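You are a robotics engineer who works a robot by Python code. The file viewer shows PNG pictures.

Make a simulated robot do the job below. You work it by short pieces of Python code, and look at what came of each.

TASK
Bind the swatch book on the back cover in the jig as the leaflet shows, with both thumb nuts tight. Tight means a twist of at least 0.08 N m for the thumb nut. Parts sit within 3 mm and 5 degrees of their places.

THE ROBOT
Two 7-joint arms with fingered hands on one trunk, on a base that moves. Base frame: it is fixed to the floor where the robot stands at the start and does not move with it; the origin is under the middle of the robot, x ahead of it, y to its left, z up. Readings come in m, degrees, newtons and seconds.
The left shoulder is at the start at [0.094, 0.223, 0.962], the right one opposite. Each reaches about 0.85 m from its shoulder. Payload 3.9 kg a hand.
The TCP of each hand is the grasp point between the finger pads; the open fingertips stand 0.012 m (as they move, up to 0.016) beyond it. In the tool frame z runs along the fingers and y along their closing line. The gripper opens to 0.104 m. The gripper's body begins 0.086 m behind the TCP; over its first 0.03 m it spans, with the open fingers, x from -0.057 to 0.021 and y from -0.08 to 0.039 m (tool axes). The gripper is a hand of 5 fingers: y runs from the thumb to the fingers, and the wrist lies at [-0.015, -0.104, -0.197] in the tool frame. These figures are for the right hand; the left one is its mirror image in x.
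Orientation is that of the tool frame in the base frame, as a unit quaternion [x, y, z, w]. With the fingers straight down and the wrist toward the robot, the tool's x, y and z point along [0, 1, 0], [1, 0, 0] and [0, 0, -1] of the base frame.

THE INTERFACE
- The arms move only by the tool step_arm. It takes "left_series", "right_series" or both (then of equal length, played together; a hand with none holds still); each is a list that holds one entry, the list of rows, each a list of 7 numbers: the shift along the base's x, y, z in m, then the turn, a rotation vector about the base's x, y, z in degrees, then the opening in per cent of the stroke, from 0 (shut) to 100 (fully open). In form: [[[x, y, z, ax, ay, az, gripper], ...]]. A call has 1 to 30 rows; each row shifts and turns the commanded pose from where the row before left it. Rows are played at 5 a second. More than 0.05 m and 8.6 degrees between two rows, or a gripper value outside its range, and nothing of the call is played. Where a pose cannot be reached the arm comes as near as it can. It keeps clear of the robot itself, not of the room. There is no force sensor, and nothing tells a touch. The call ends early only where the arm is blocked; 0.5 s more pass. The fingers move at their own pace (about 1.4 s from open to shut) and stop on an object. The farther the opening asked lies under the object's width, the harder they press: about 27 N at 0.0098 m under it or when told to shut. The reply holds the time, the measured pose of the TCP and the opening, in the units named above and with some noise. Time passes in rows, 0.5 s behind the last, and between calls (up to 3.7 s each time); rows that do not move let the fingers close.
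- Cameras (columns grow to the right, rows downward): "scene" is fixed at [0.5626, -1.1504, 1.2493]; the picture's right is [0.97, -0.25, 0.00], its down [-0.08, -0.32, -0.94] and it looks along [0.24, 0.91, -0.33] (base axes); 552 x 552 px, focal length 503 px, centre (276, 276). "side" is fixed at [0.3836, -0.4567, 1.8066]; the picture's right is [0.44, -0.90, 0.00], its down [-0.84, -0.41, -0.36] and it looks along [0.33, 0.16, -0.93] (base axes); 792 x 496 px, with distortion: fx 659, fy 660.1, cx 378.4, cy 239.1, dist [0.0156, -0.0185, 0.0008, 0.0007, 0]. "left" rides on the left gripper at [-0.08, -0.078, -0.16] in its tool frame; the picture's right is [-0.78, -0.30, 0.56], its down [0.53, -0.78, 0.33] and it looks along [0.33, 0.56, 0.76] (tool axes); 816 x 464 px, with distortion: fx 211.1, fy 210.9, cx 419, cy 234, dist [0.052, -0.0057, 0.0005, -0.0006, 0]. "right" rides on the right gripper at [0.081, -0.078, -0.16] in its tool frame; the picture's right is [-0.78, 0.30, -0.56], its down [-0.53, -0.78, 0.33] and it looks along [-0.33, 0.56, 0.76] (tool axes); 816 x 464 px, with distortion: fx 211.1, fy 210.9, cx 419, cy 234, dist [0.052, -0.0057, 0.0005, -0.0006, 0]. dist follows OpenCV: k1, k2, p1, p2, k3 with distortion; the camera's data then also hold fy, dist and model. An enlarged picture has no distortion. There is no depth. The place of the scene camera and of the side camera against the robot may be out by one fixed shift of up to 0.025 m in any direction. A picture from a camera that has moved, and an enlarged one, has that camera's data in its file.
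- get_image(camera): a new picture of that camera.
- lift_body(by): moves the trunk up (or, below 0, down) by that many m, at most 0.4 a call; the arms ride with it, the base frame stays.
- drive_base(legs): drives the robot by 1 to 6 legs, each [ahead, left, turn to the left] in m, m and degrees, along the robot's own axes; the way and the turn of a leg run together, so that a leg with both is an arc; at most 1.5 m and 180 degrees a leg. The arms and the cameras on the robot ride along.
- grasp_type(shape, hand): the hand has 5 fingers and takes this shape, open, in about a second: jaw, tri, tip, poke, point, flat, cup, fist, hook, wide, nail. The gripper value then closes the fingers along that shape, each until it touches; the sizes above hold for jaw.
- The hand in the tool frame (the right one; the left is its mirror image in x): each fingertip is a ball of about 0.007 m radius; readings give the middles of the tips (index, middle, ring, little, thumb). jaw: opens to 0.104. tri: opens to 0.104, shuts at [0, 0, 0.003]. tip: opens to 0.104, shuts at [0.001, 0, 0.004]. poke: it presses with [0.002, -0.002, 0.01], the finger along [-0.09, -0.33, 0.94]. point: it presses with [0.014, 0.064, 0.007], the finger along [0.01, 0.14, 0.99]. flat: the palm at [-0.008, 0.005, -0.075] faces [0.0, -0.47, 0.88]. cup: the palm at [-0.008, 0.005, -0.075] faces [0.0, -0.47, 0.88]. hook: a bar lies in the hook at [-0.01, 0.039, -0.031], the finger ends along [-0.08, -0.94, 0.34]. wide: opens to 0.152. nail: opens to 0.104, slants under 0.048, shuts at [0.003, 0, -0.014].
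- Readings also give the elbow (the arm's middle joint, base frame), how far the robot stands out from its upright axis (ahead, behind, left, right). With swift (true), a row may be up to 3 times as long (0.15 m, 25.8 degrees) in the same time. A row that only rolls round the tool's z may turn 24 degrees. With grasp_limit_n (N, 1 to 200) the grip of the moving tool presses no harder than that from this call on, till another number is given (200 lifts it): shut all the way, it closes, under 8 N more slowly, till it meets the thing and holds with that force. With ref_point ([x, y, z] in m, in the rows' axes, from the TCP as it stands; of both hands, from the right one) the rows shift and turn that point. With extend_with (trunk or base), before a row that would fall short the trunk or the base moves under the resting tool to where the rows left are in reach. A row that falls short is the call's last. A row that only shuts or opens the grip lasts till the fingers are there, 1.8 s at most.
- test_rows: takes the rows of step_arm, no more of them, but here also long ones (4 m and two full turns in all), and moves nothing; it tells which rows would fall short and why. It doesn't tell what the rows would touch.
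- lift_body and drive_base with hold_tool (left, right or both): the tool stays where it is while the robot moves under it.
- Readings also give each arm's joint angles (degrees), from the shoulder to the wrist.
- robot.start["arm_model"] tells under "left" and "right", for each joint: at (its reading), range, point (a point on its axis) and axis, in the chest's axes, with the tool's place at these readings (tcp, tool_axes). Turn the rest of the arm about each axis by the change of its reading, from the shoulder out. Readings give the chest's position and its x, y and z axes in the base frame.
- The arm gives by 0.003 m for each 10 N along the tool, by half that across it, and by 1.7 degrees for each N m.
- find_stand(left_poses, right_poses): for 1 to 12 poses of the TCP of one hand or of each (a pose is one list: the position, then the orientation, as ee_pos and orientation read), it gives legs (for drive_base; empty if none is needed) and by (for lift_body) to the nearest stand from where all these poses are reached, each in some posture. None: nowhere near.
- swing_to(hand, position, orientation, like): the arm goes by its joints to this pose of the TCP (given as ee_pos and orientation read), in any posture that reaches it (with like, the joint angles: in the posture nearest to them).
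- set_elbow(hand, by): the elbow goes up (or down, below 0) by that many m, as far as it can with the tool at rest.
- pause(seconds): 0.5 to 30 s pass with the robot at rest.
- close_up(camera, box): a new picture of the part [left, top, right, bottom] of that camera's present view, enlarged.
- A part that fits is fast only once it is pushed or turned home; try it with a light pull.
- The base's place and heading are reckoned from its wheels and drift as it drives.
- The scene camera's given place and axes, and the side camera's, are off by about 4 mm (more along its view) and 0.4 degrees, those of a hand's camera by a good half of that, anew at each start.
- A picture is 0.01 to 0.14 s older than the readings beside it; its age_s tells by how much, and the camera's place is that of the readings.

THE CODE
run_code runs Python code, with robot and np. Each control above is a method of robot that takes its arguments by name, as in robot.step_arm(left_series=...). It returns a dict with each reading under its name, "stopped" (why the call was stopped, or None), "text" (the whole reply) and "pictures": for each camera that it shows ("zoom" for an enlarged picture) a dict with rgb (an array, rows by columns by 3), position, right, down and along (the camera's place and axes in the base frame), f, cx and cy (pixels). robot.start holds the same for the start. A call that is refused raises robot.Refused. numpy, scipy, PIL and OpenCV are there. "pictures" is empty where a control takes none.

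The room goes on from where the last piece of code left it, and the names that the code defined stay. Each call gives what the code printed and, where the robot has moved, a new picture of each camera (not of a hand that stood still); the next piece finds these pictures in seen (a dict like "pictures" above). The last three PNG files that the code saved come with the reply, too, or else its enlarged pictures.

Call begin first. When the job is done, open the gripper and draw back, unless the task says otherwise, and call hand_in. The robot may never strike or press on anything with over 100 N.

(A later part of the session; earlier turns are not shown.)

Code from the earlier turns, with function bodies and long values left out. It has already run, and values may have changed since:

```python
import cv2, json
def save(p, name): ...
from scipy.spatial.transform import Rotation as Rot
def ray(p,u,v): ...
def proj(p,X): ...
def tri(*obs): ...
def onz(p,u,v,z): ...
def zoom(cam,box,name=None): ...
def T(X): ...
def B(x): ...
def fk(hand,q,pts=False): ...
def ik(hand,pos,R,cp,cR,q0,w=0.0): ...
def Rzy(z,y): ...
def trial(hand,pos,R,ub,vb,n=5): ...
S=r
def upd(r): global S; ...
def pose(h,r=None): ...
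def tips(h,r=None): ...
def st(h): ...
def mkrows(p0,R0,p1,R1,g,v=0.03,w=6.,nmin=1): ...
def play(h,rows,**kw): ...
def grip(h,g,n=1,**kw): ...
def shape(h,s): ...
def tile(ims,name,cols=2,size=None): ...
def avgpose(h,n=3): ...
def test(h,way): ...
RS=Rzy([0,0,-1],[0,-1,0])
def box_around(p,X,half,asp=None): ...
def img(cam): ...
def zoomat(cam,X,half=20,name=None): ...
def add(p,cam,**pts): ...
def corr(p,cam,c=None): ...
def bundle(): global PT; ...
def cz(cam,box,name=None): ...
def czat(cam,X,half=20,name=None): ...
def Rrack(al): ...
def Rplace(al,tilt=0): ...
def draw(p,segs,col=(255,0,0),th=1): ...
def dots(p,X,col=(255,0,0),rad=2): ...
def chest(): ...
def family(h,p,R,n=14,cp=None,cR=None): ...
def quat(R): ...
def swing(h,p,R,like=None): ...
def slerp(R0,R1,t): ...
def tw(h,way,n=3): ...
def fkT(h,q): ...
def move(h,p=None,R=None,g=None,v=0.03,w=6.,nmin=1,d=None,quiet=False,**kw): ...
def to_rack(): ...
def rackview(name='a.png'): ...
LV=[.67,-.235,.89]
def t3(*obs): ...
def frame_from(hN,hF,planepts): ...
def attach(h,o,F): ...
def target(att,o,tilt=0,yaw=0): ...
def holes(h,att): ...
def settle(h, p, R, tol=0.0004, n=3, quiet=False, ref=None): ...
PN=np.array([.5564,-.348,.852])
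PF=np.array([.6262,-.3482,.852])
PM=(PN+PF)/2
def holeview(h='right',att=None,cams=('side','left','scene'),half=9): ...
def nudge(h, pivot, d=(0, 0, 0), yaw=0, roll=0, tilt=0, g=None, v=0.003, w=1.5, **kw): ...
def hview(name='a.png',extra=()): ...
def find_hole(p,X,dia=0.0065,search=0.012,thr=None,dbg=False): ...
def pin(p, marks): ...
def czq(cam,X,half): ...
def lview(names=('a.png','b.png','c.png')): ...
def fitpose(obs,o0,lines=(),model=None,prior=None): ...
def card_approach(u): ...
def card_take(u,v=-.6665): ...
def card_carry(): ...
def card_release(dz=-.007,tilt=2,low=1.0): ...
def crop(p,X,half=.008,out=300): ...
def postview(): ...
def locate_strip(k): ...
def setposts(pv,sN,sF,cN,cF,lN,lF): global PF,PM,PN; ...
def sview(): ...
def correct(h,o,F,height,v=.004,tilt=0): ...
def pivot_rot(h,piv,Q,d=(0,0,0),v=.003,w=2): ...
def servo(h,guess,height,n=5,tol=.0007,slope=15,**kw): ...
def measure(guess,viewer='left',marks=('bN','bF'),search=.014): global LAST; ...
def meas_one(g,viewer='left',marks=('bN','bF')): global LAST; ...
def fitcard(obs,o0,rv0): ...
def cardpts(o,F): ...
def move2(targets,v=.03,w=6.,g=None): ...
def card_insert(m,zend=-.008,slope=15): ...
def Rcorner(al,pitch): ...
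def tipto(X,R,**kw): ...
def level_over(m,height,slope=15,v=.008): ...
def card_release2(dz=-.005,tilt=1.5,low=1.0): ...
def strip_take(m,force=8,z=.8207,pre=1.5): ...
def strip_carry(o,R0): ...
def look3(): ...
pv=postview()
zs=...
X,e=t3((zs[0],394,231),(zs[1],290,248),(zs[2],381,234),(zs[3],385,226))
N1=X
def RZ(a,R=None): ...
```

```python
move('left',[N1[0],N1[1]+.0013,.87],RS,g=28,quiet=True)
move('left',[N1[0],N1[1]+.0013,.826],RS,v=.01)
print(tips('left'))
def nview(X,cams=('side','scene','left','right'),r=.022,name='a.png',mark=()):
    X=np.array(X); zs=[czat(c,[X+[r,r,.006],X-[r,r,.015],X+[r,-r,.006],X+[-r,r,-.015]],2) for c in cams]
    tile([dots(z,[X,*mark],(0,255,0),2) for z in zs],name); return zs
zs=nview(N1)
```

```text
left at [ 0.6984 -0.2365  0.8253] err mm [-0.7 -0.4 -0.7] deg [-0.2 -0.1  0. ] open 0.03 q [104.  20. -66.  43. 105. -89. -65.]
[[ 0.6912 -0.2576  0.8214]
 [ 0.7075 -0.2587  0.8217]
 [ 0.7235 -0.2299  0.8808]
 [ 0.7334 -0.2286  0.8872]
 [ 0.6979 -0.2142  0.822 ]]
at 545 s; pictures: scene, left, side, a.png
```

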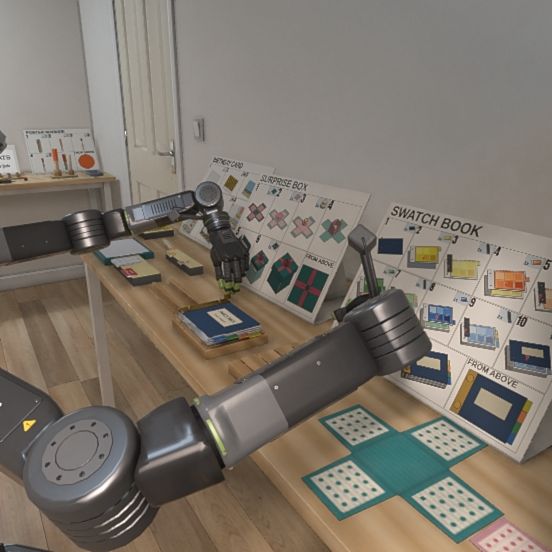

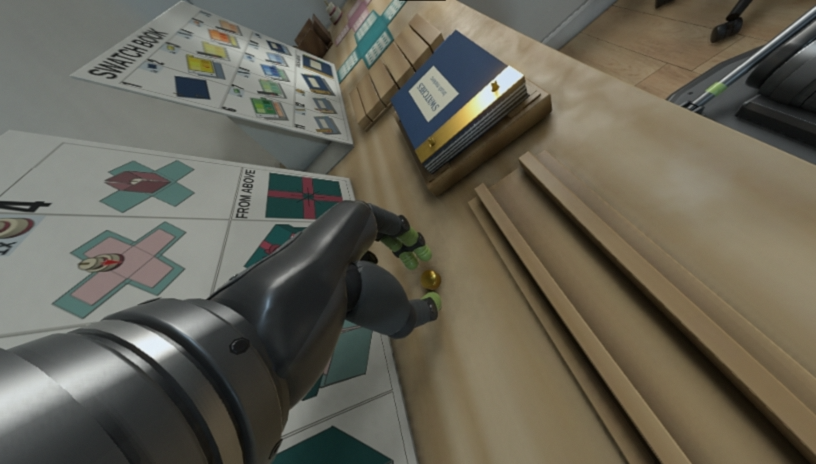

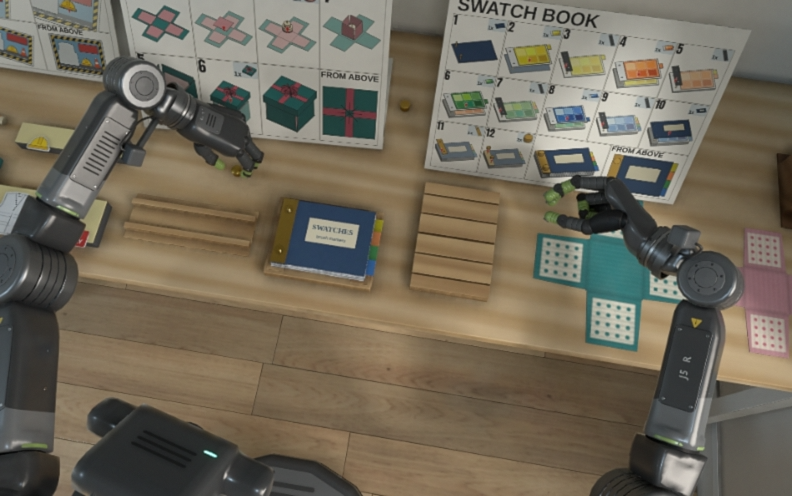

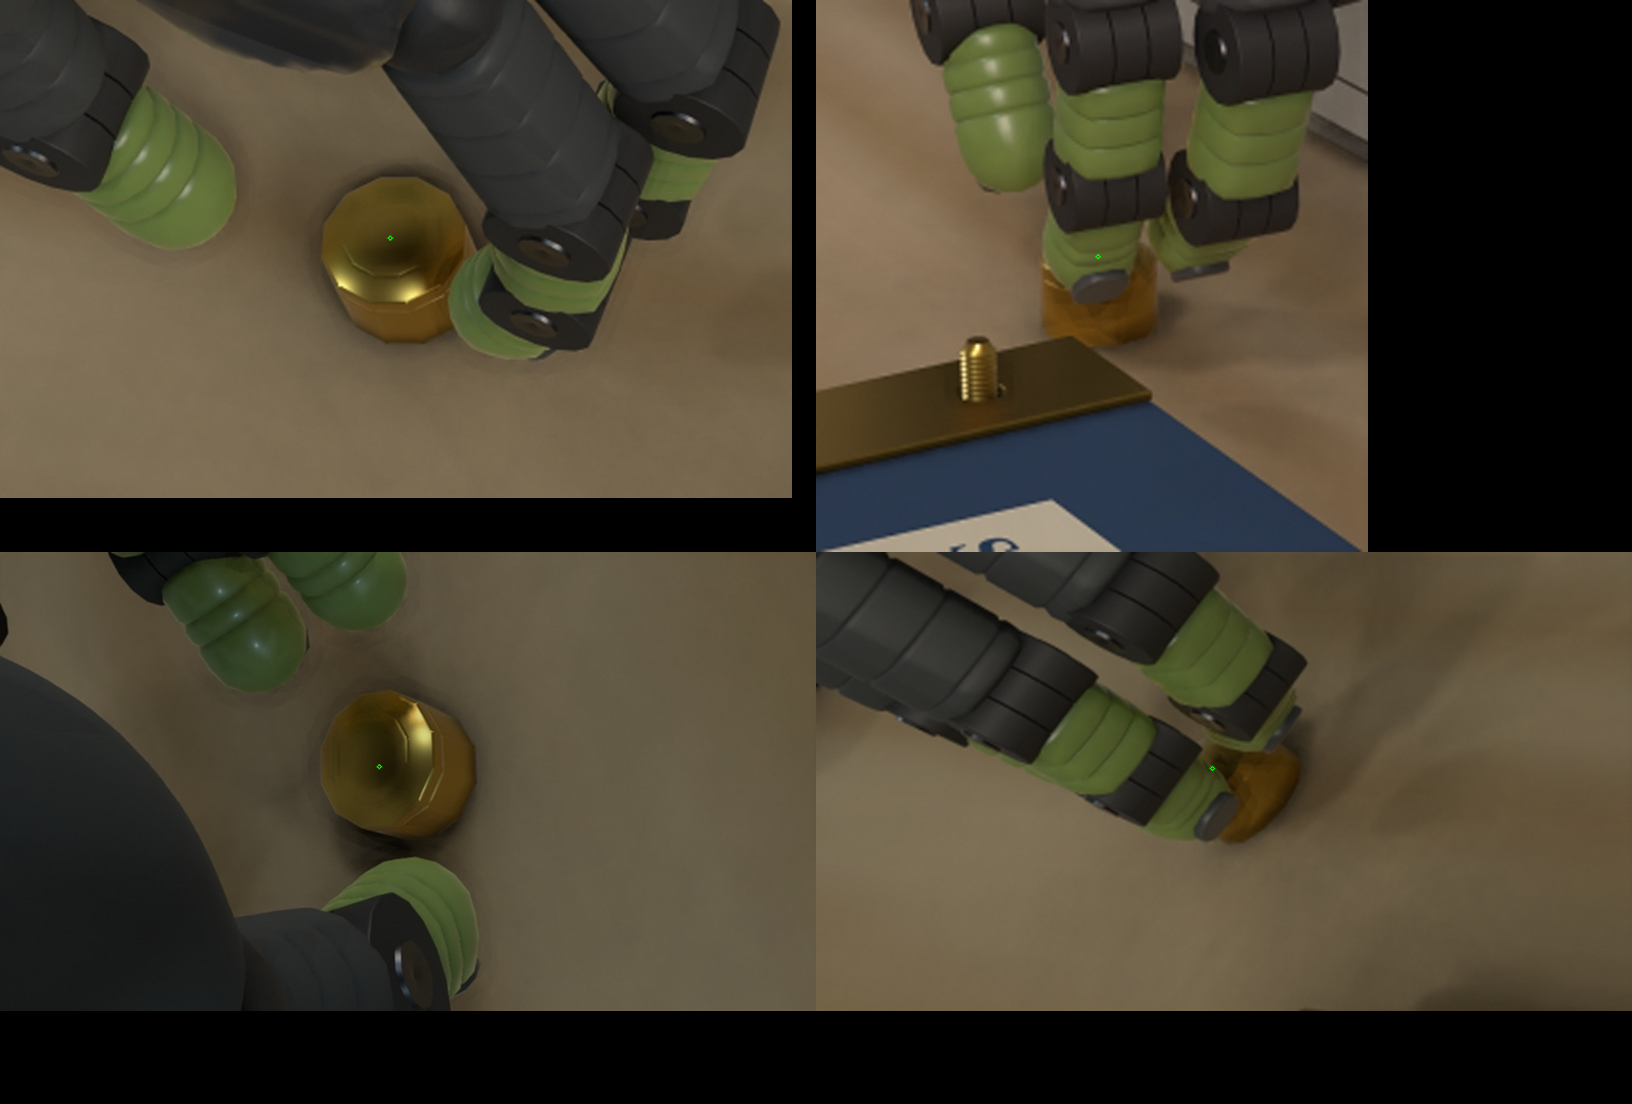

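```python
move('left',[N1[0]+.0003,N1[1]+.0013,.8123],RS,v=.004)
r=grip('left',0,2,grasp_limit_n=8); print(r['left_opening'],r['left_fingertips'])
zs=nview(N1,name='b.png')
move('left',d=[0,0,.006],v=.003); upd(robot.pause(seconds=1)); print(S['left_opening'],S['left_fingertips'])
zs=nview(N1+[0,0,.006])
```

```text
left at [ 0.6988 -0.2357  0.8127] err mm [-0.5  0.4  0.4] deg [-0.3 -0.2  0. ] open 0.03 q [103.  20. -66.  44. 105. -88. -66.]
0.0117 [[-0.0083, 0.0115, 0.0038], [0.0085, 0.0113, 0.0036], [0.0248, -0.007, -0.0577], [0.0357, -0.0078, -0.065], [0.0006, -0.0151, 0.0033]]
left at [ 0.6993 -0.2359  0.818 ] err mm [-0.1  0.3 -0.3] deg [-0.4 -0.1  0. ] open 0.0102 q [104.  19. -65.  43. 105. -88. -66.]
0.0113 [[-0.0085, 0.0094, 0.004], [0.0089, 0.0112, 0.0035], [0.0255, -0.0045, -0.066], [0.037, -0.0057, -0.0713], [0.0001, -0.0134, 0.003]]
at 550 s; pictures: scene, left, side, b.png, a.png
```

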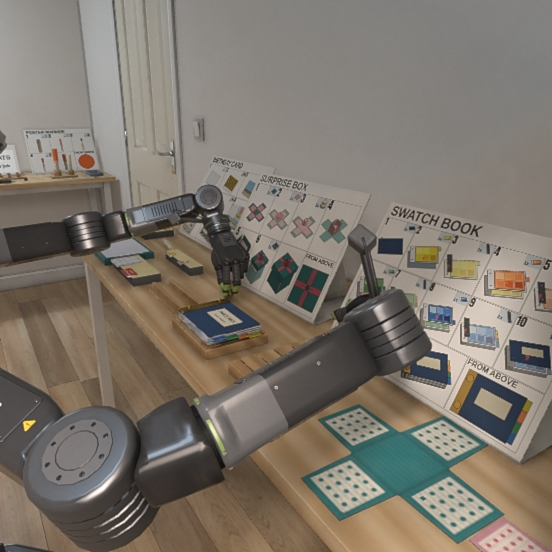

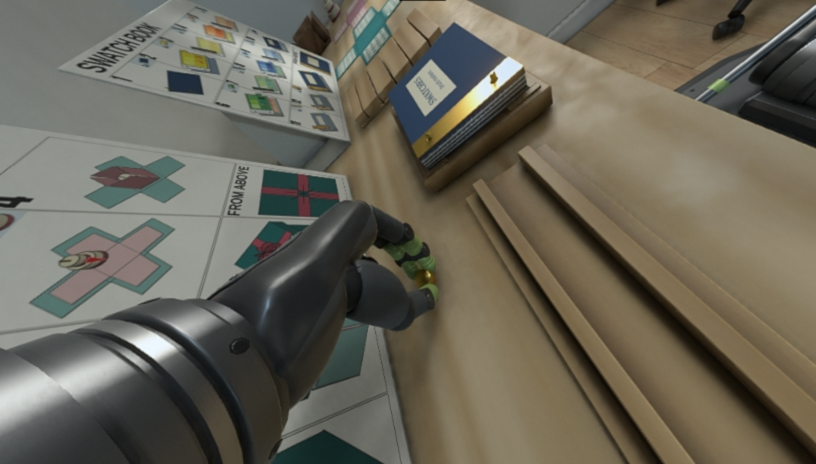

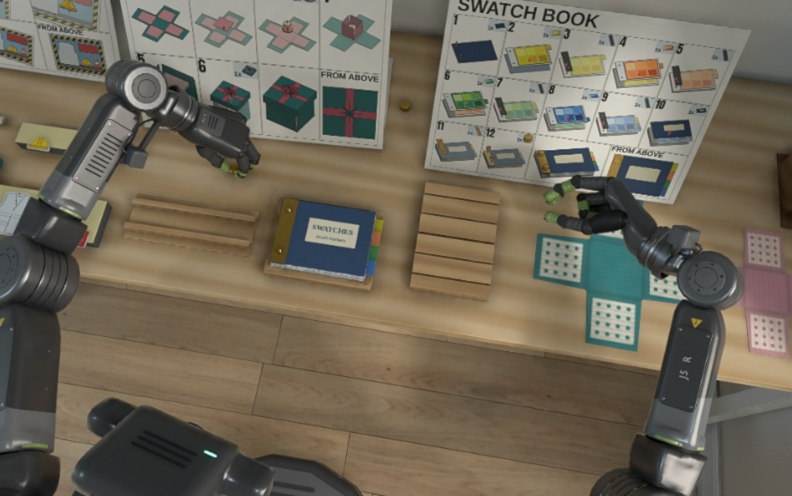

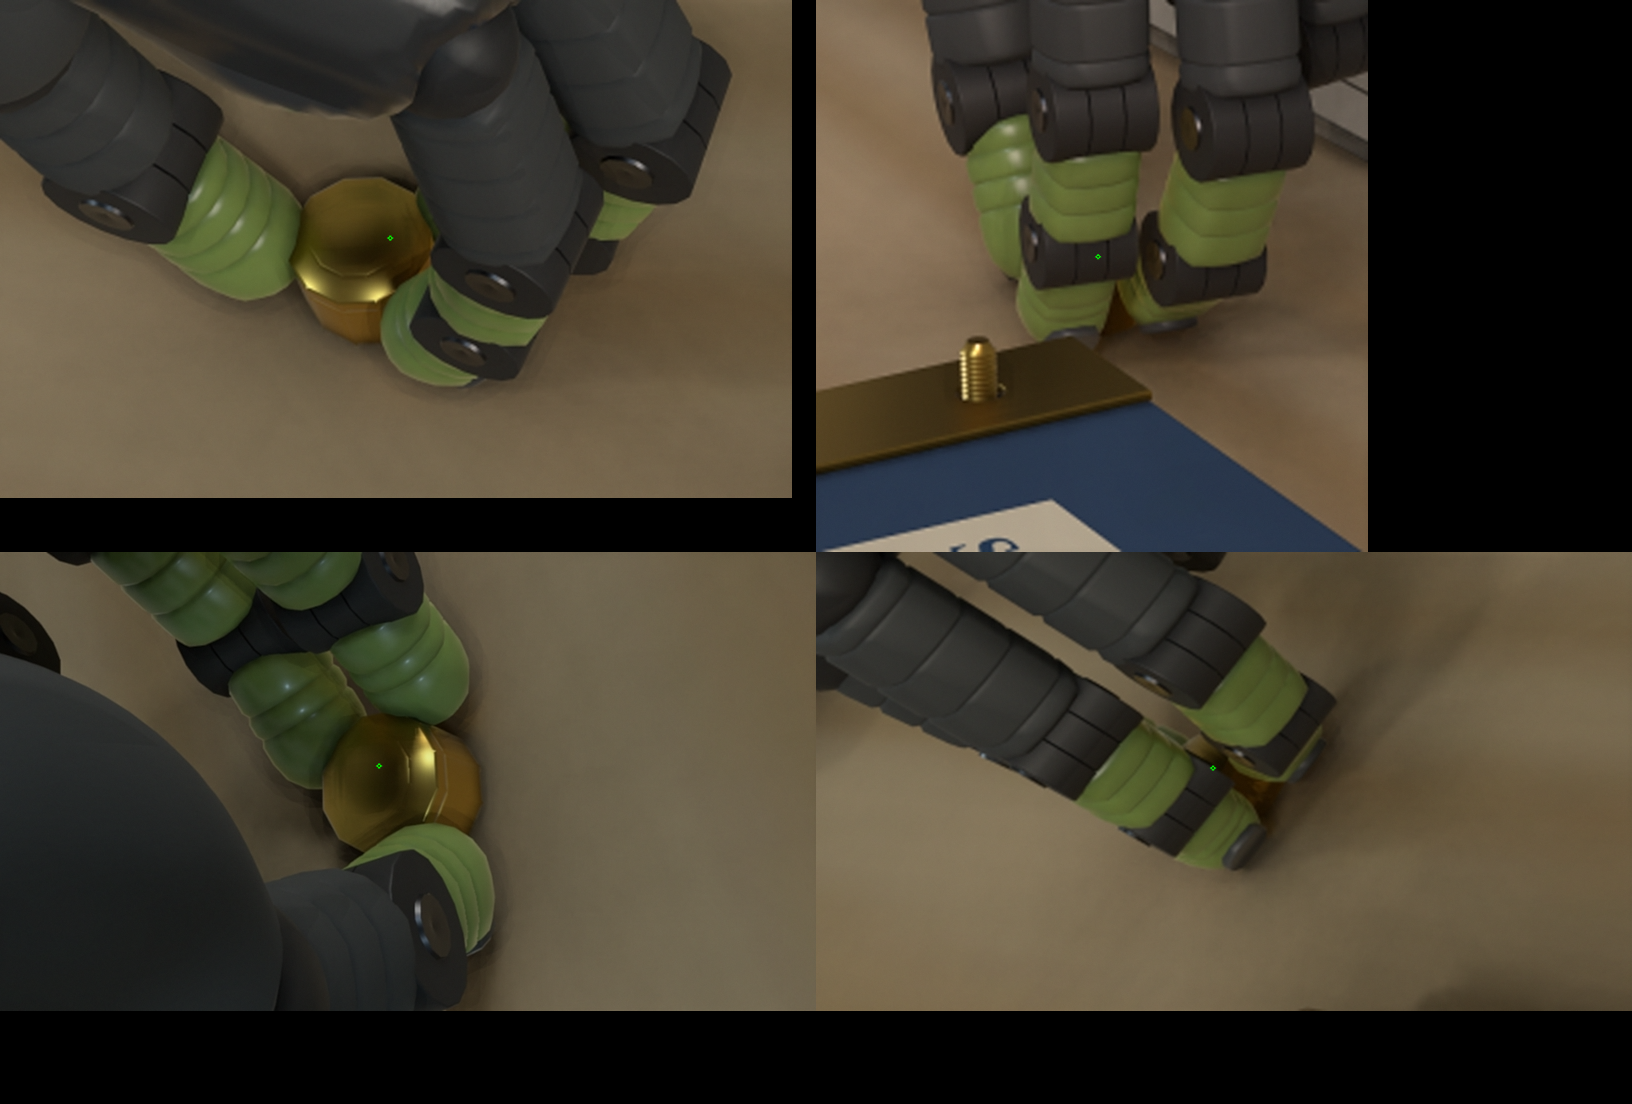

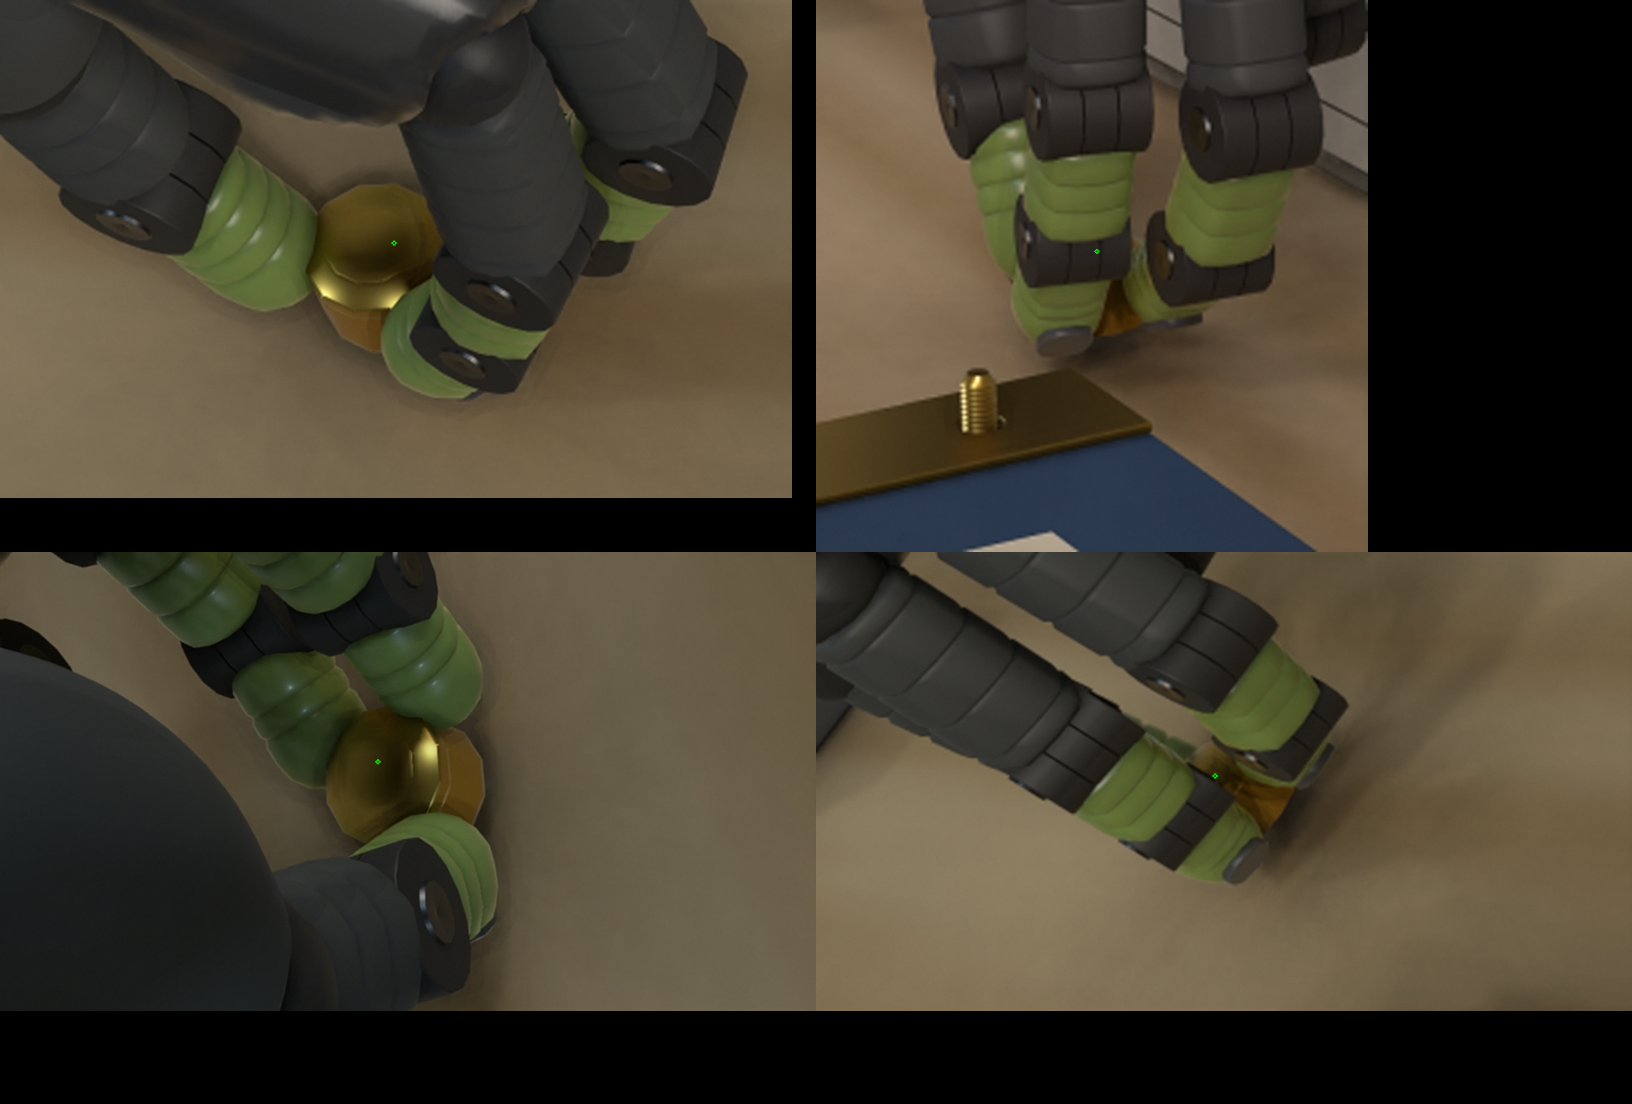

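```python
def ring(c,ax,r=.0089,n=36):
    ax=np.array(ax,float)/np.linalg.norm(ax); e1=np.cross(ax,[0,1,0]); e1/=np.linalg.norm(e1); e2=np.cross(ax,e1)
    t=np.linspace(0,2*np.pi,n,endpoint=False); return np.array(c)+r*(np.cos(t)[:,None]*e1+np.sin(t)[:,None]*e2)
def nutdraw(z,top,ax=(0,0,1),h=.011):
    ax=np.array(ax,float)/np.linalg.norm(ax); im=z['rgb'].copy()
    for c,col in ((np.array(top),(0,255,0)),(np.array(top)-ax*h,(0,120,255))):
        for uv in proj(z,B(ring(c,ax))): cv2.circle(im,(int(round(uv[0])),int(round(uv[1]))),1,col,-1)
    q=dict(z); q['rgb']=im; return q
def up(z,s=2,box=None):
    q=dict(z); H,W=z['rgb'].shape[:2]
    x0,y0,x1,y1=box or (W//4,H//4,3*W//4,3*H//4)
    q['rgb']=cv2.resize(z['rgb'][y0:y1,x0:x1],None,fx=s,fy=s,interpolation=cv2.INTER_CUBIC); q['f']=z['f']*s; q['cx']=(z['cx']-x0+.5)*s-.5; q['cy']=(z['cy']-y0+.5)*s-.5; return q
X=N1+[0,.002,.006]
cs=[crop(z,X) for z in zs]
us=[up(zs[0],2),up(zs[2],2)]
tile(us+[nutdraw(u,X) for u in us],'a.png')
```

```text
at 550 s; pictures: a.png
```

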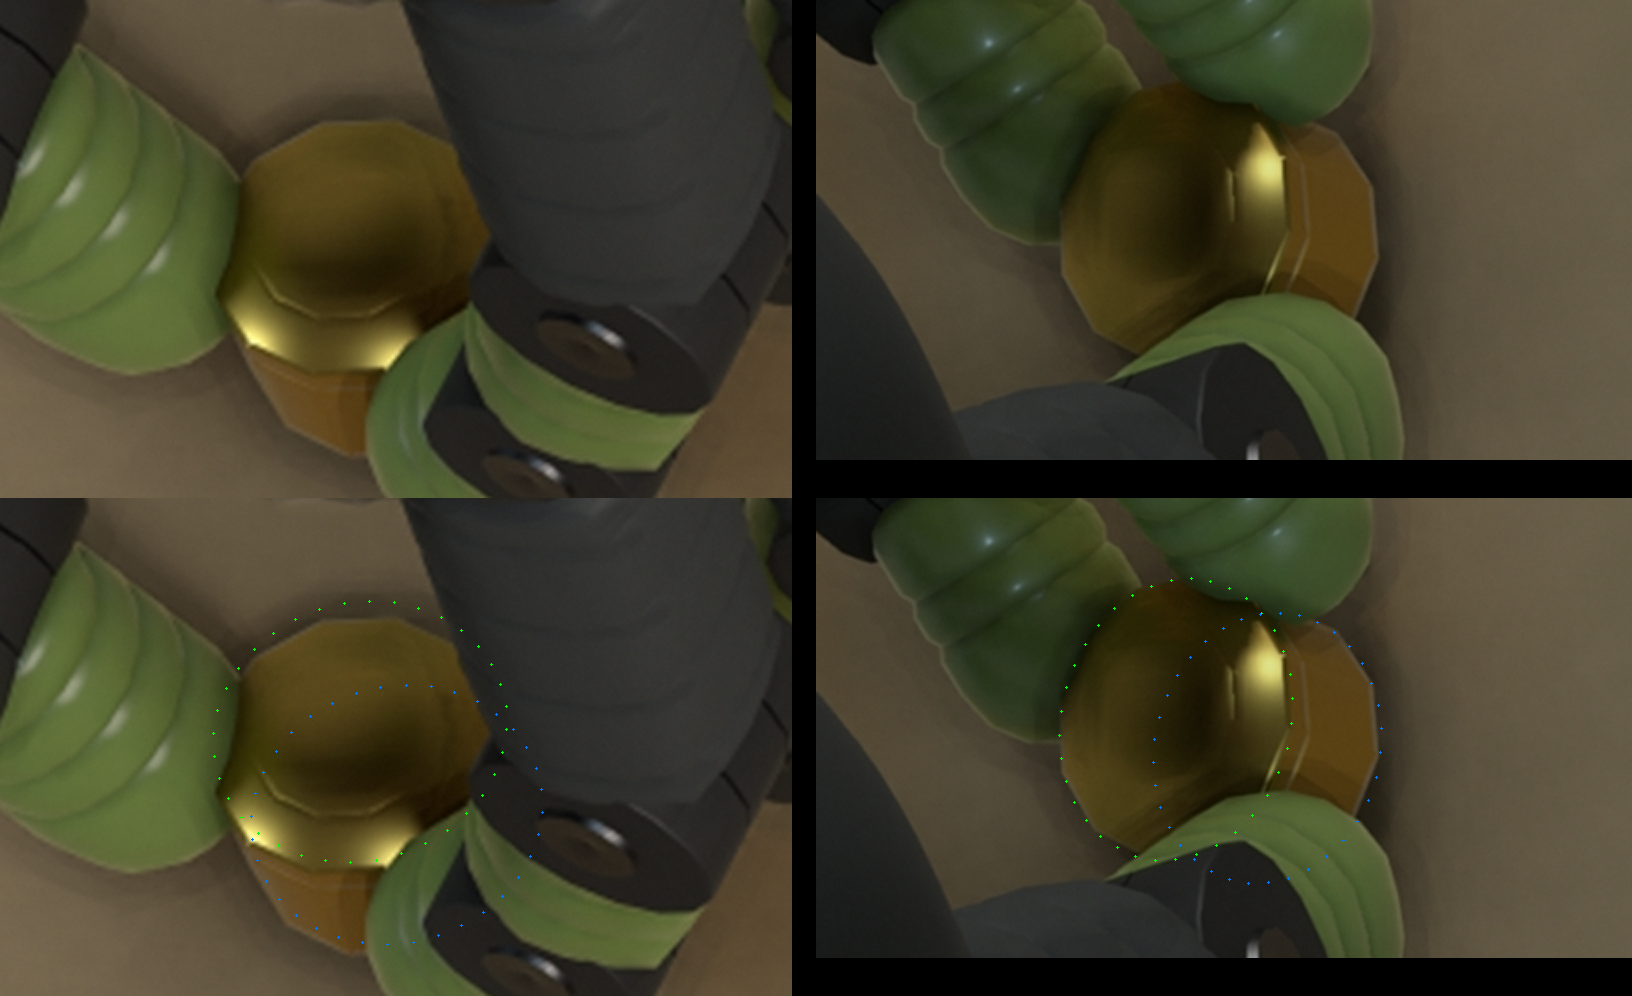

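```python
a=t3((pv[0],160,152),(pv[1+1],156,152)); b=t3((pv[1],165,157),(pv[3],160,160)); print(a,b)
PN=PN+[.0002,-.0004,0]; PF=PF+[0,-.0007,0]; PM=(PN+PF)/2; print(PN,PF)
move('left',d=[0,0,.06],v=.015,quiet=True)
move('left',[PF[0],PF[1],.885],RS,v=.02,quiet=True)
move('left',[PF[0]+.0003,PF[1]-.0005,.871],RS,v=.006); print(S['left_fingertips'])
X=np.array([PF[0],PF[1],.870])
def nv2(X,P,name='a.png',cams=('side','left','scene','right')):
    pts=[X+[.012,.012,.002],X+[-.012,-.012,.002],X+[.012,-.012,.002],X+[-.012,.012,.002],[P[0]-.004,P[1],.843],[P[0]+.004,P[1],.843]]
    zs=[czat(c,pts,1) for c in cams]
    out=[]
    for z in zs:
        q=nutdraw(z,X); q=dots(q,[P,[P[0],P[1],.844]],(255,0,0),2); out.append(q)
    tile(out,name); return zs
zs=nv2(X,PF)
```

```text
(array([ 0.5566, -0.3482,  0.8508]), [0.0001, 0.0001]) (array([ 0.6261, -0.3486,  0.8509]), [0.0001, 0.0001])
[ 0.5567 -0.348   0.8507] [ 0.6261 -0.3485  0.8513]
left at [ 0.626  -0.3478  0.8716] err mm [-0.4  1.1  0.6] deg [-0.4 -0.1  0. ] open 0.0113 q [107.  19. -68.  68. 105. -82. -40.]
[[-0.0076, 0.0095, 0.003], [0.0089, 0.0112, 0.0035], [0.0255, -0.0045, -0.066], [0.037, -0.0057, -0.0713], [0.0015, -0.0148, 0.0033]]
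at 554 s; pictures: scene, left, side, a.png
```

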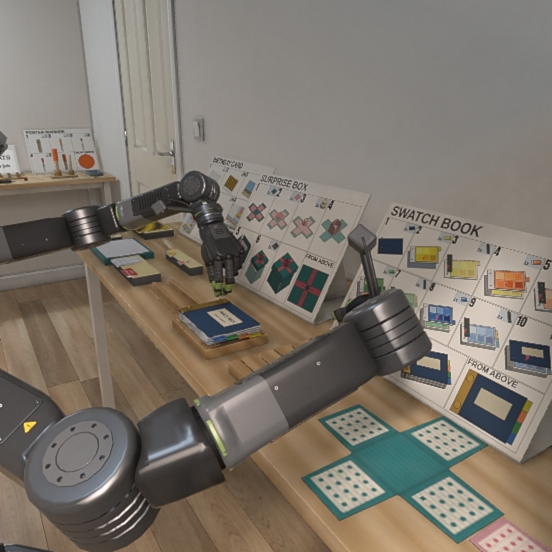

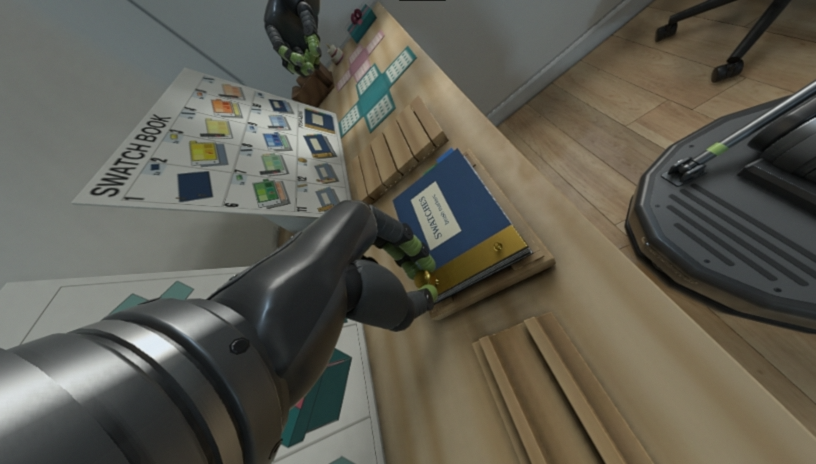

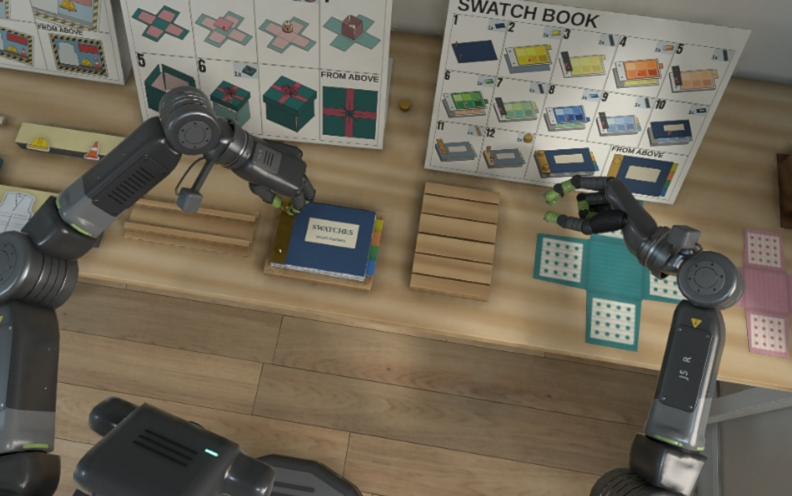

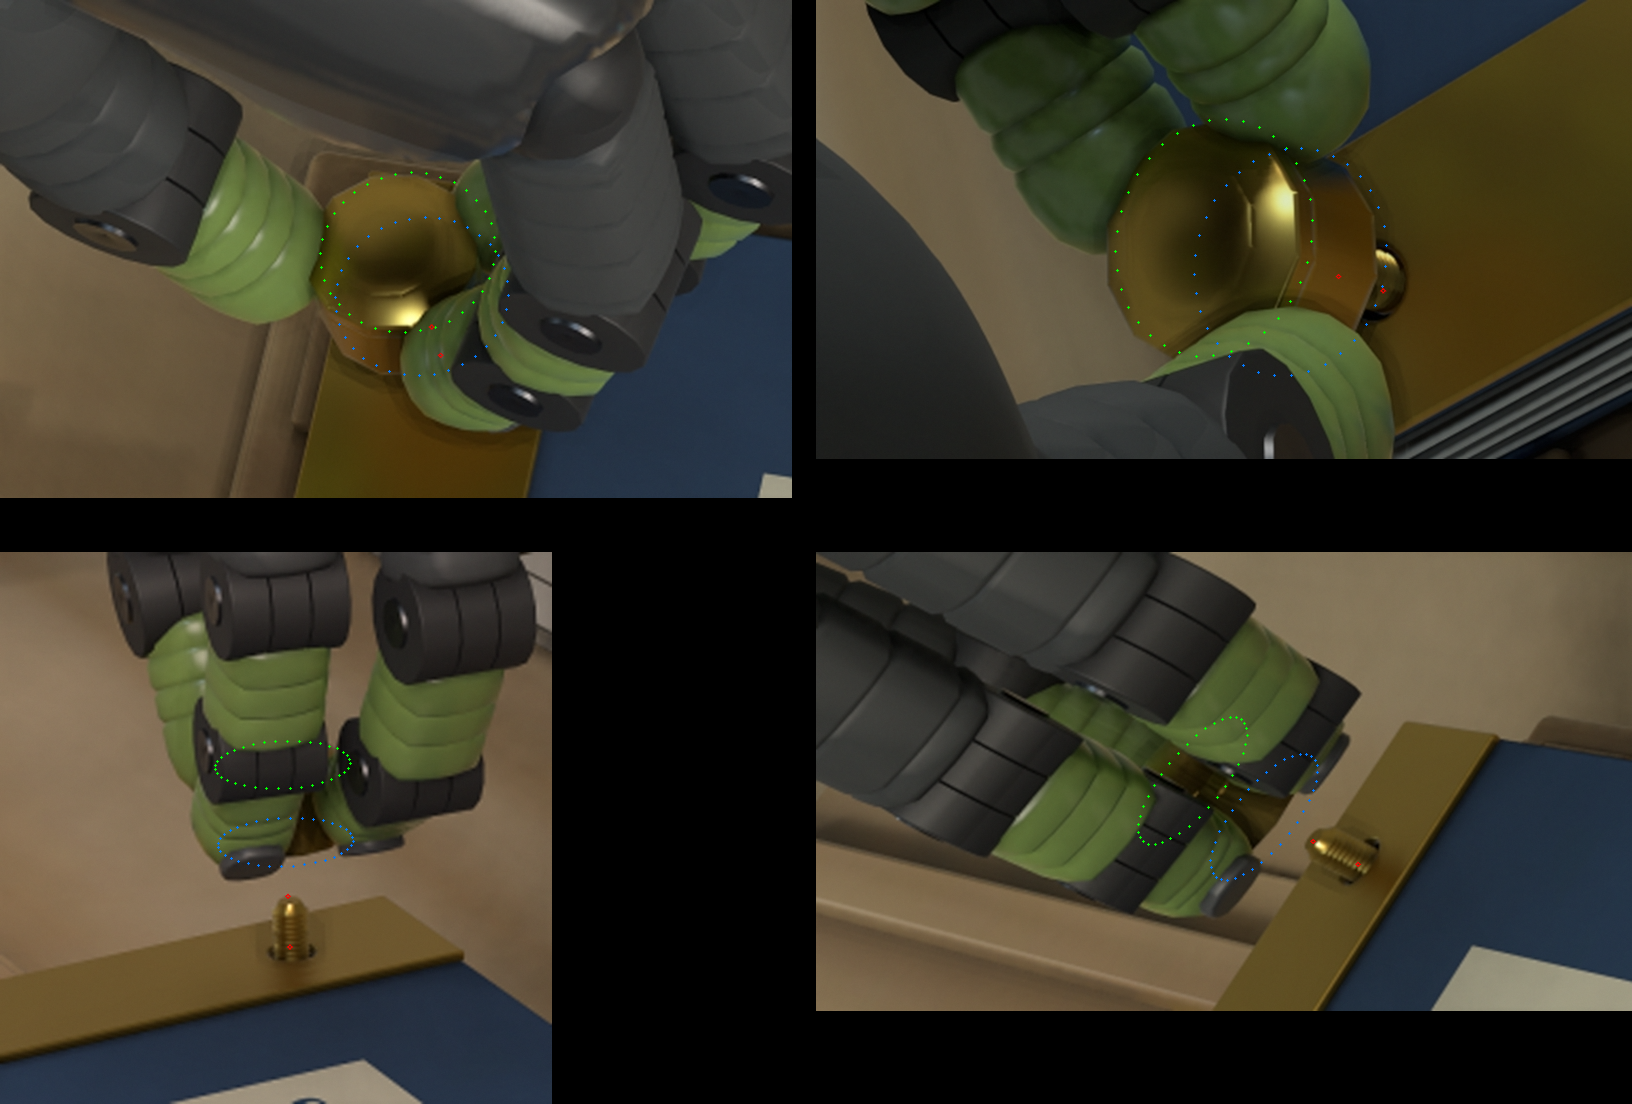

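```python
move('left',d=[.0002,-.0008,-.0068],v=.003); print(S['left_fingertips'])
X=np.array([PF[0],PF[1],.8645])
zs=nv2(X,PF)
```

```text
left at [ 0.626  -0.3499  0.8634] err mm [-0.5 -0.2 -0.8] deg [-0.2 -0.1  0. ] open 0.0114 q [106.  19. -68.  68. 105. -81. -40.]
[[-0.0081, 0.0105, 0.0033], [0.0089, 0.0112, 0.0035], [0.0255, -0.0045, -0.066], [0.037, -0.0057, -0.0713], [-0.0002, -0.0152, 0.0032]]
at 555 s; pictures: scene, left, side, a.png
```

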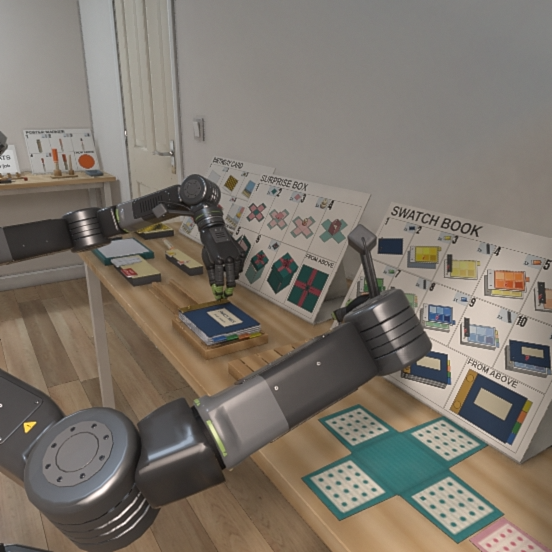

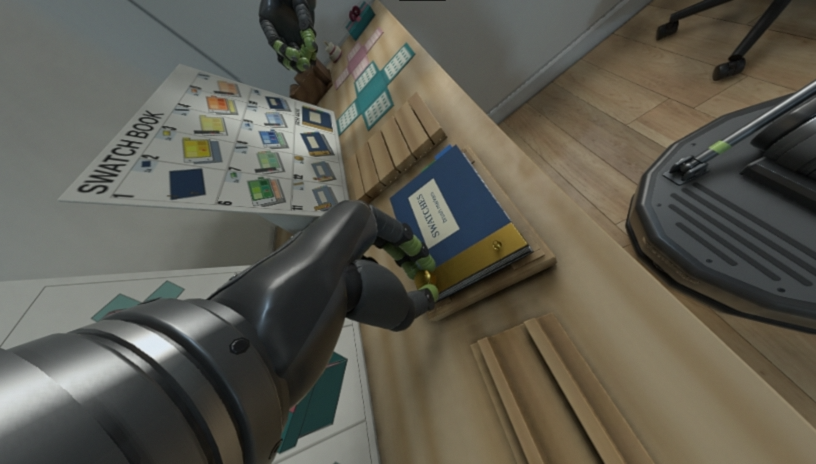

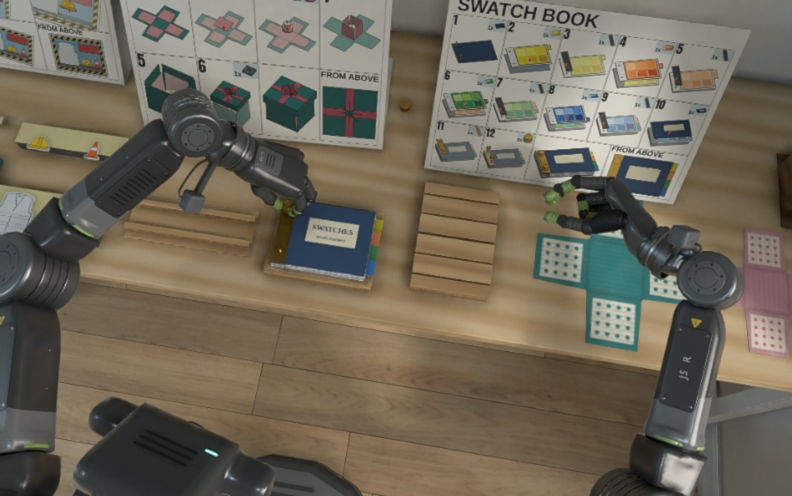

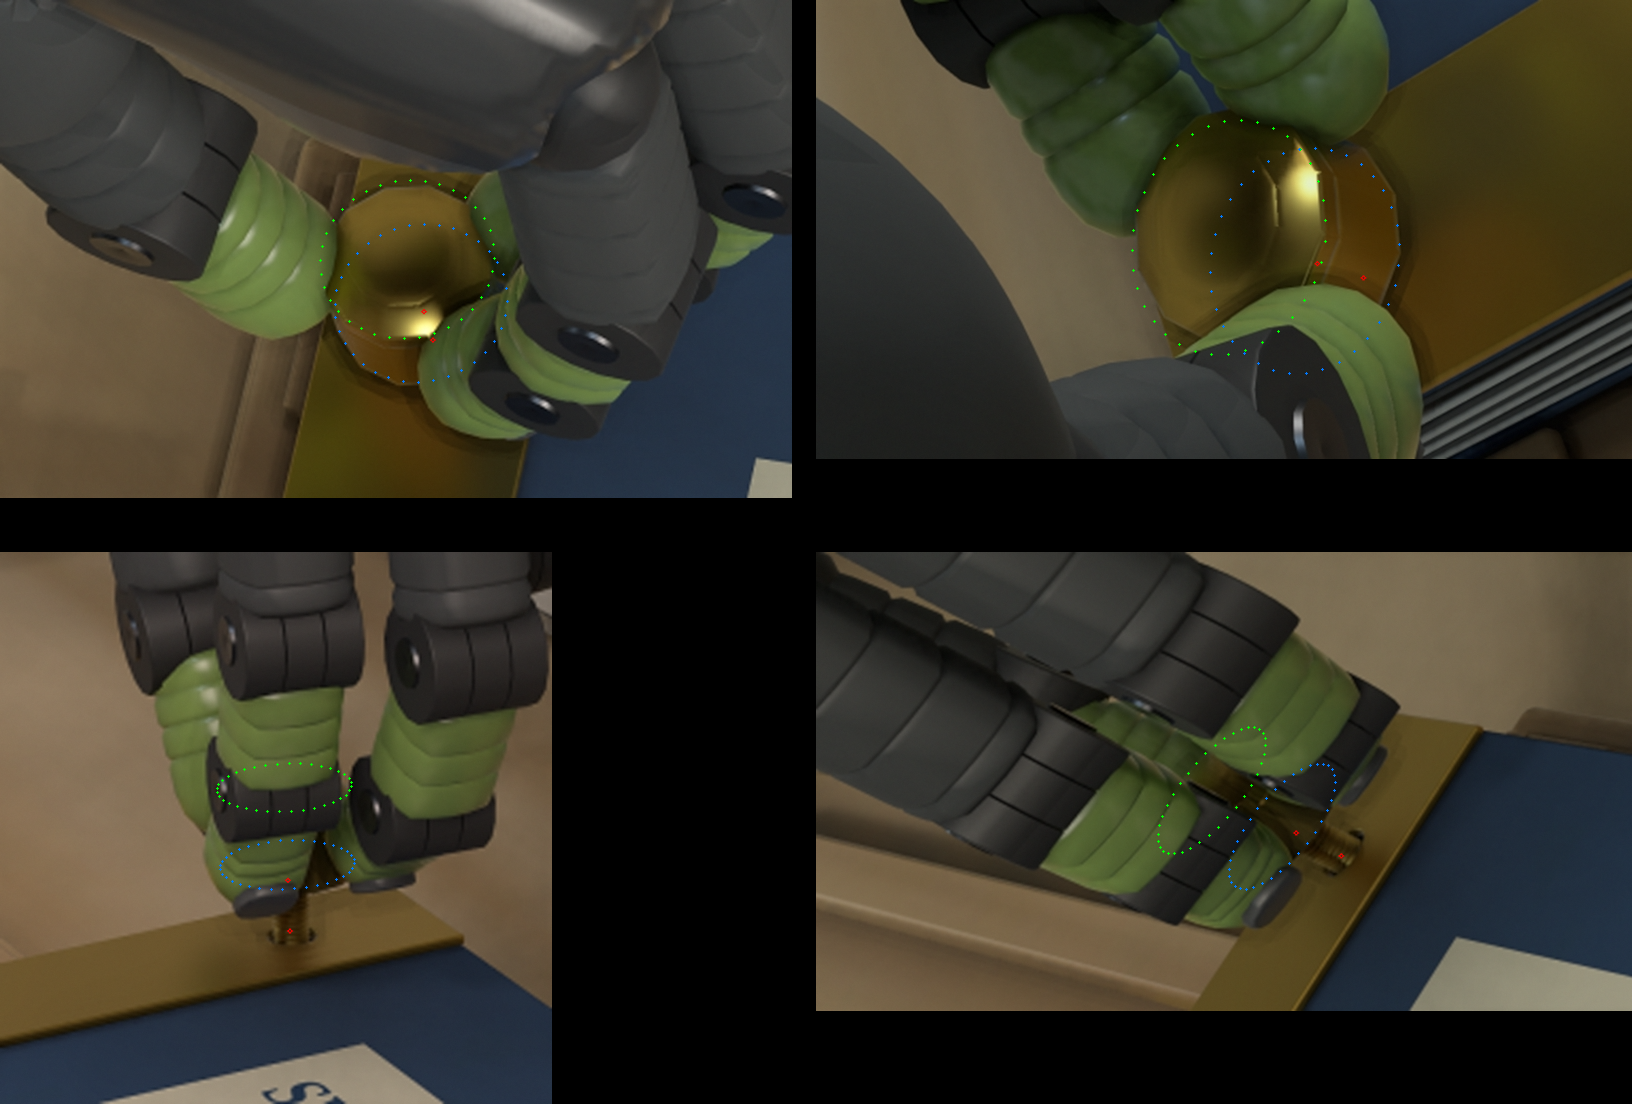

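```python
move('left',d=[0,.0002,-.005],v=.002); print(S['left_fingertips'])
X=np.array([PF[0],PF[1],.8593])
zs=nv2(X,PF)
```

```text
left at [ 0.6262 -0.3498  0.8588] err mm [-0.4 -0.2 -0.4] deg [-0.3 -0.2  0. ] open 0.0118 q [106.  19. -68.  68. 104. -81. -40.]
[[-0.0081, 0.0105, 0.0033], [0.0089, 0.0112, 0.0035], [0.0255, -0.0045, -0.066], [0.037, -0.0057, -0.0713], [-0.0002, -0.0152, 0.0032]]
at 556 s; pictures: scene, left, side, a.png
```

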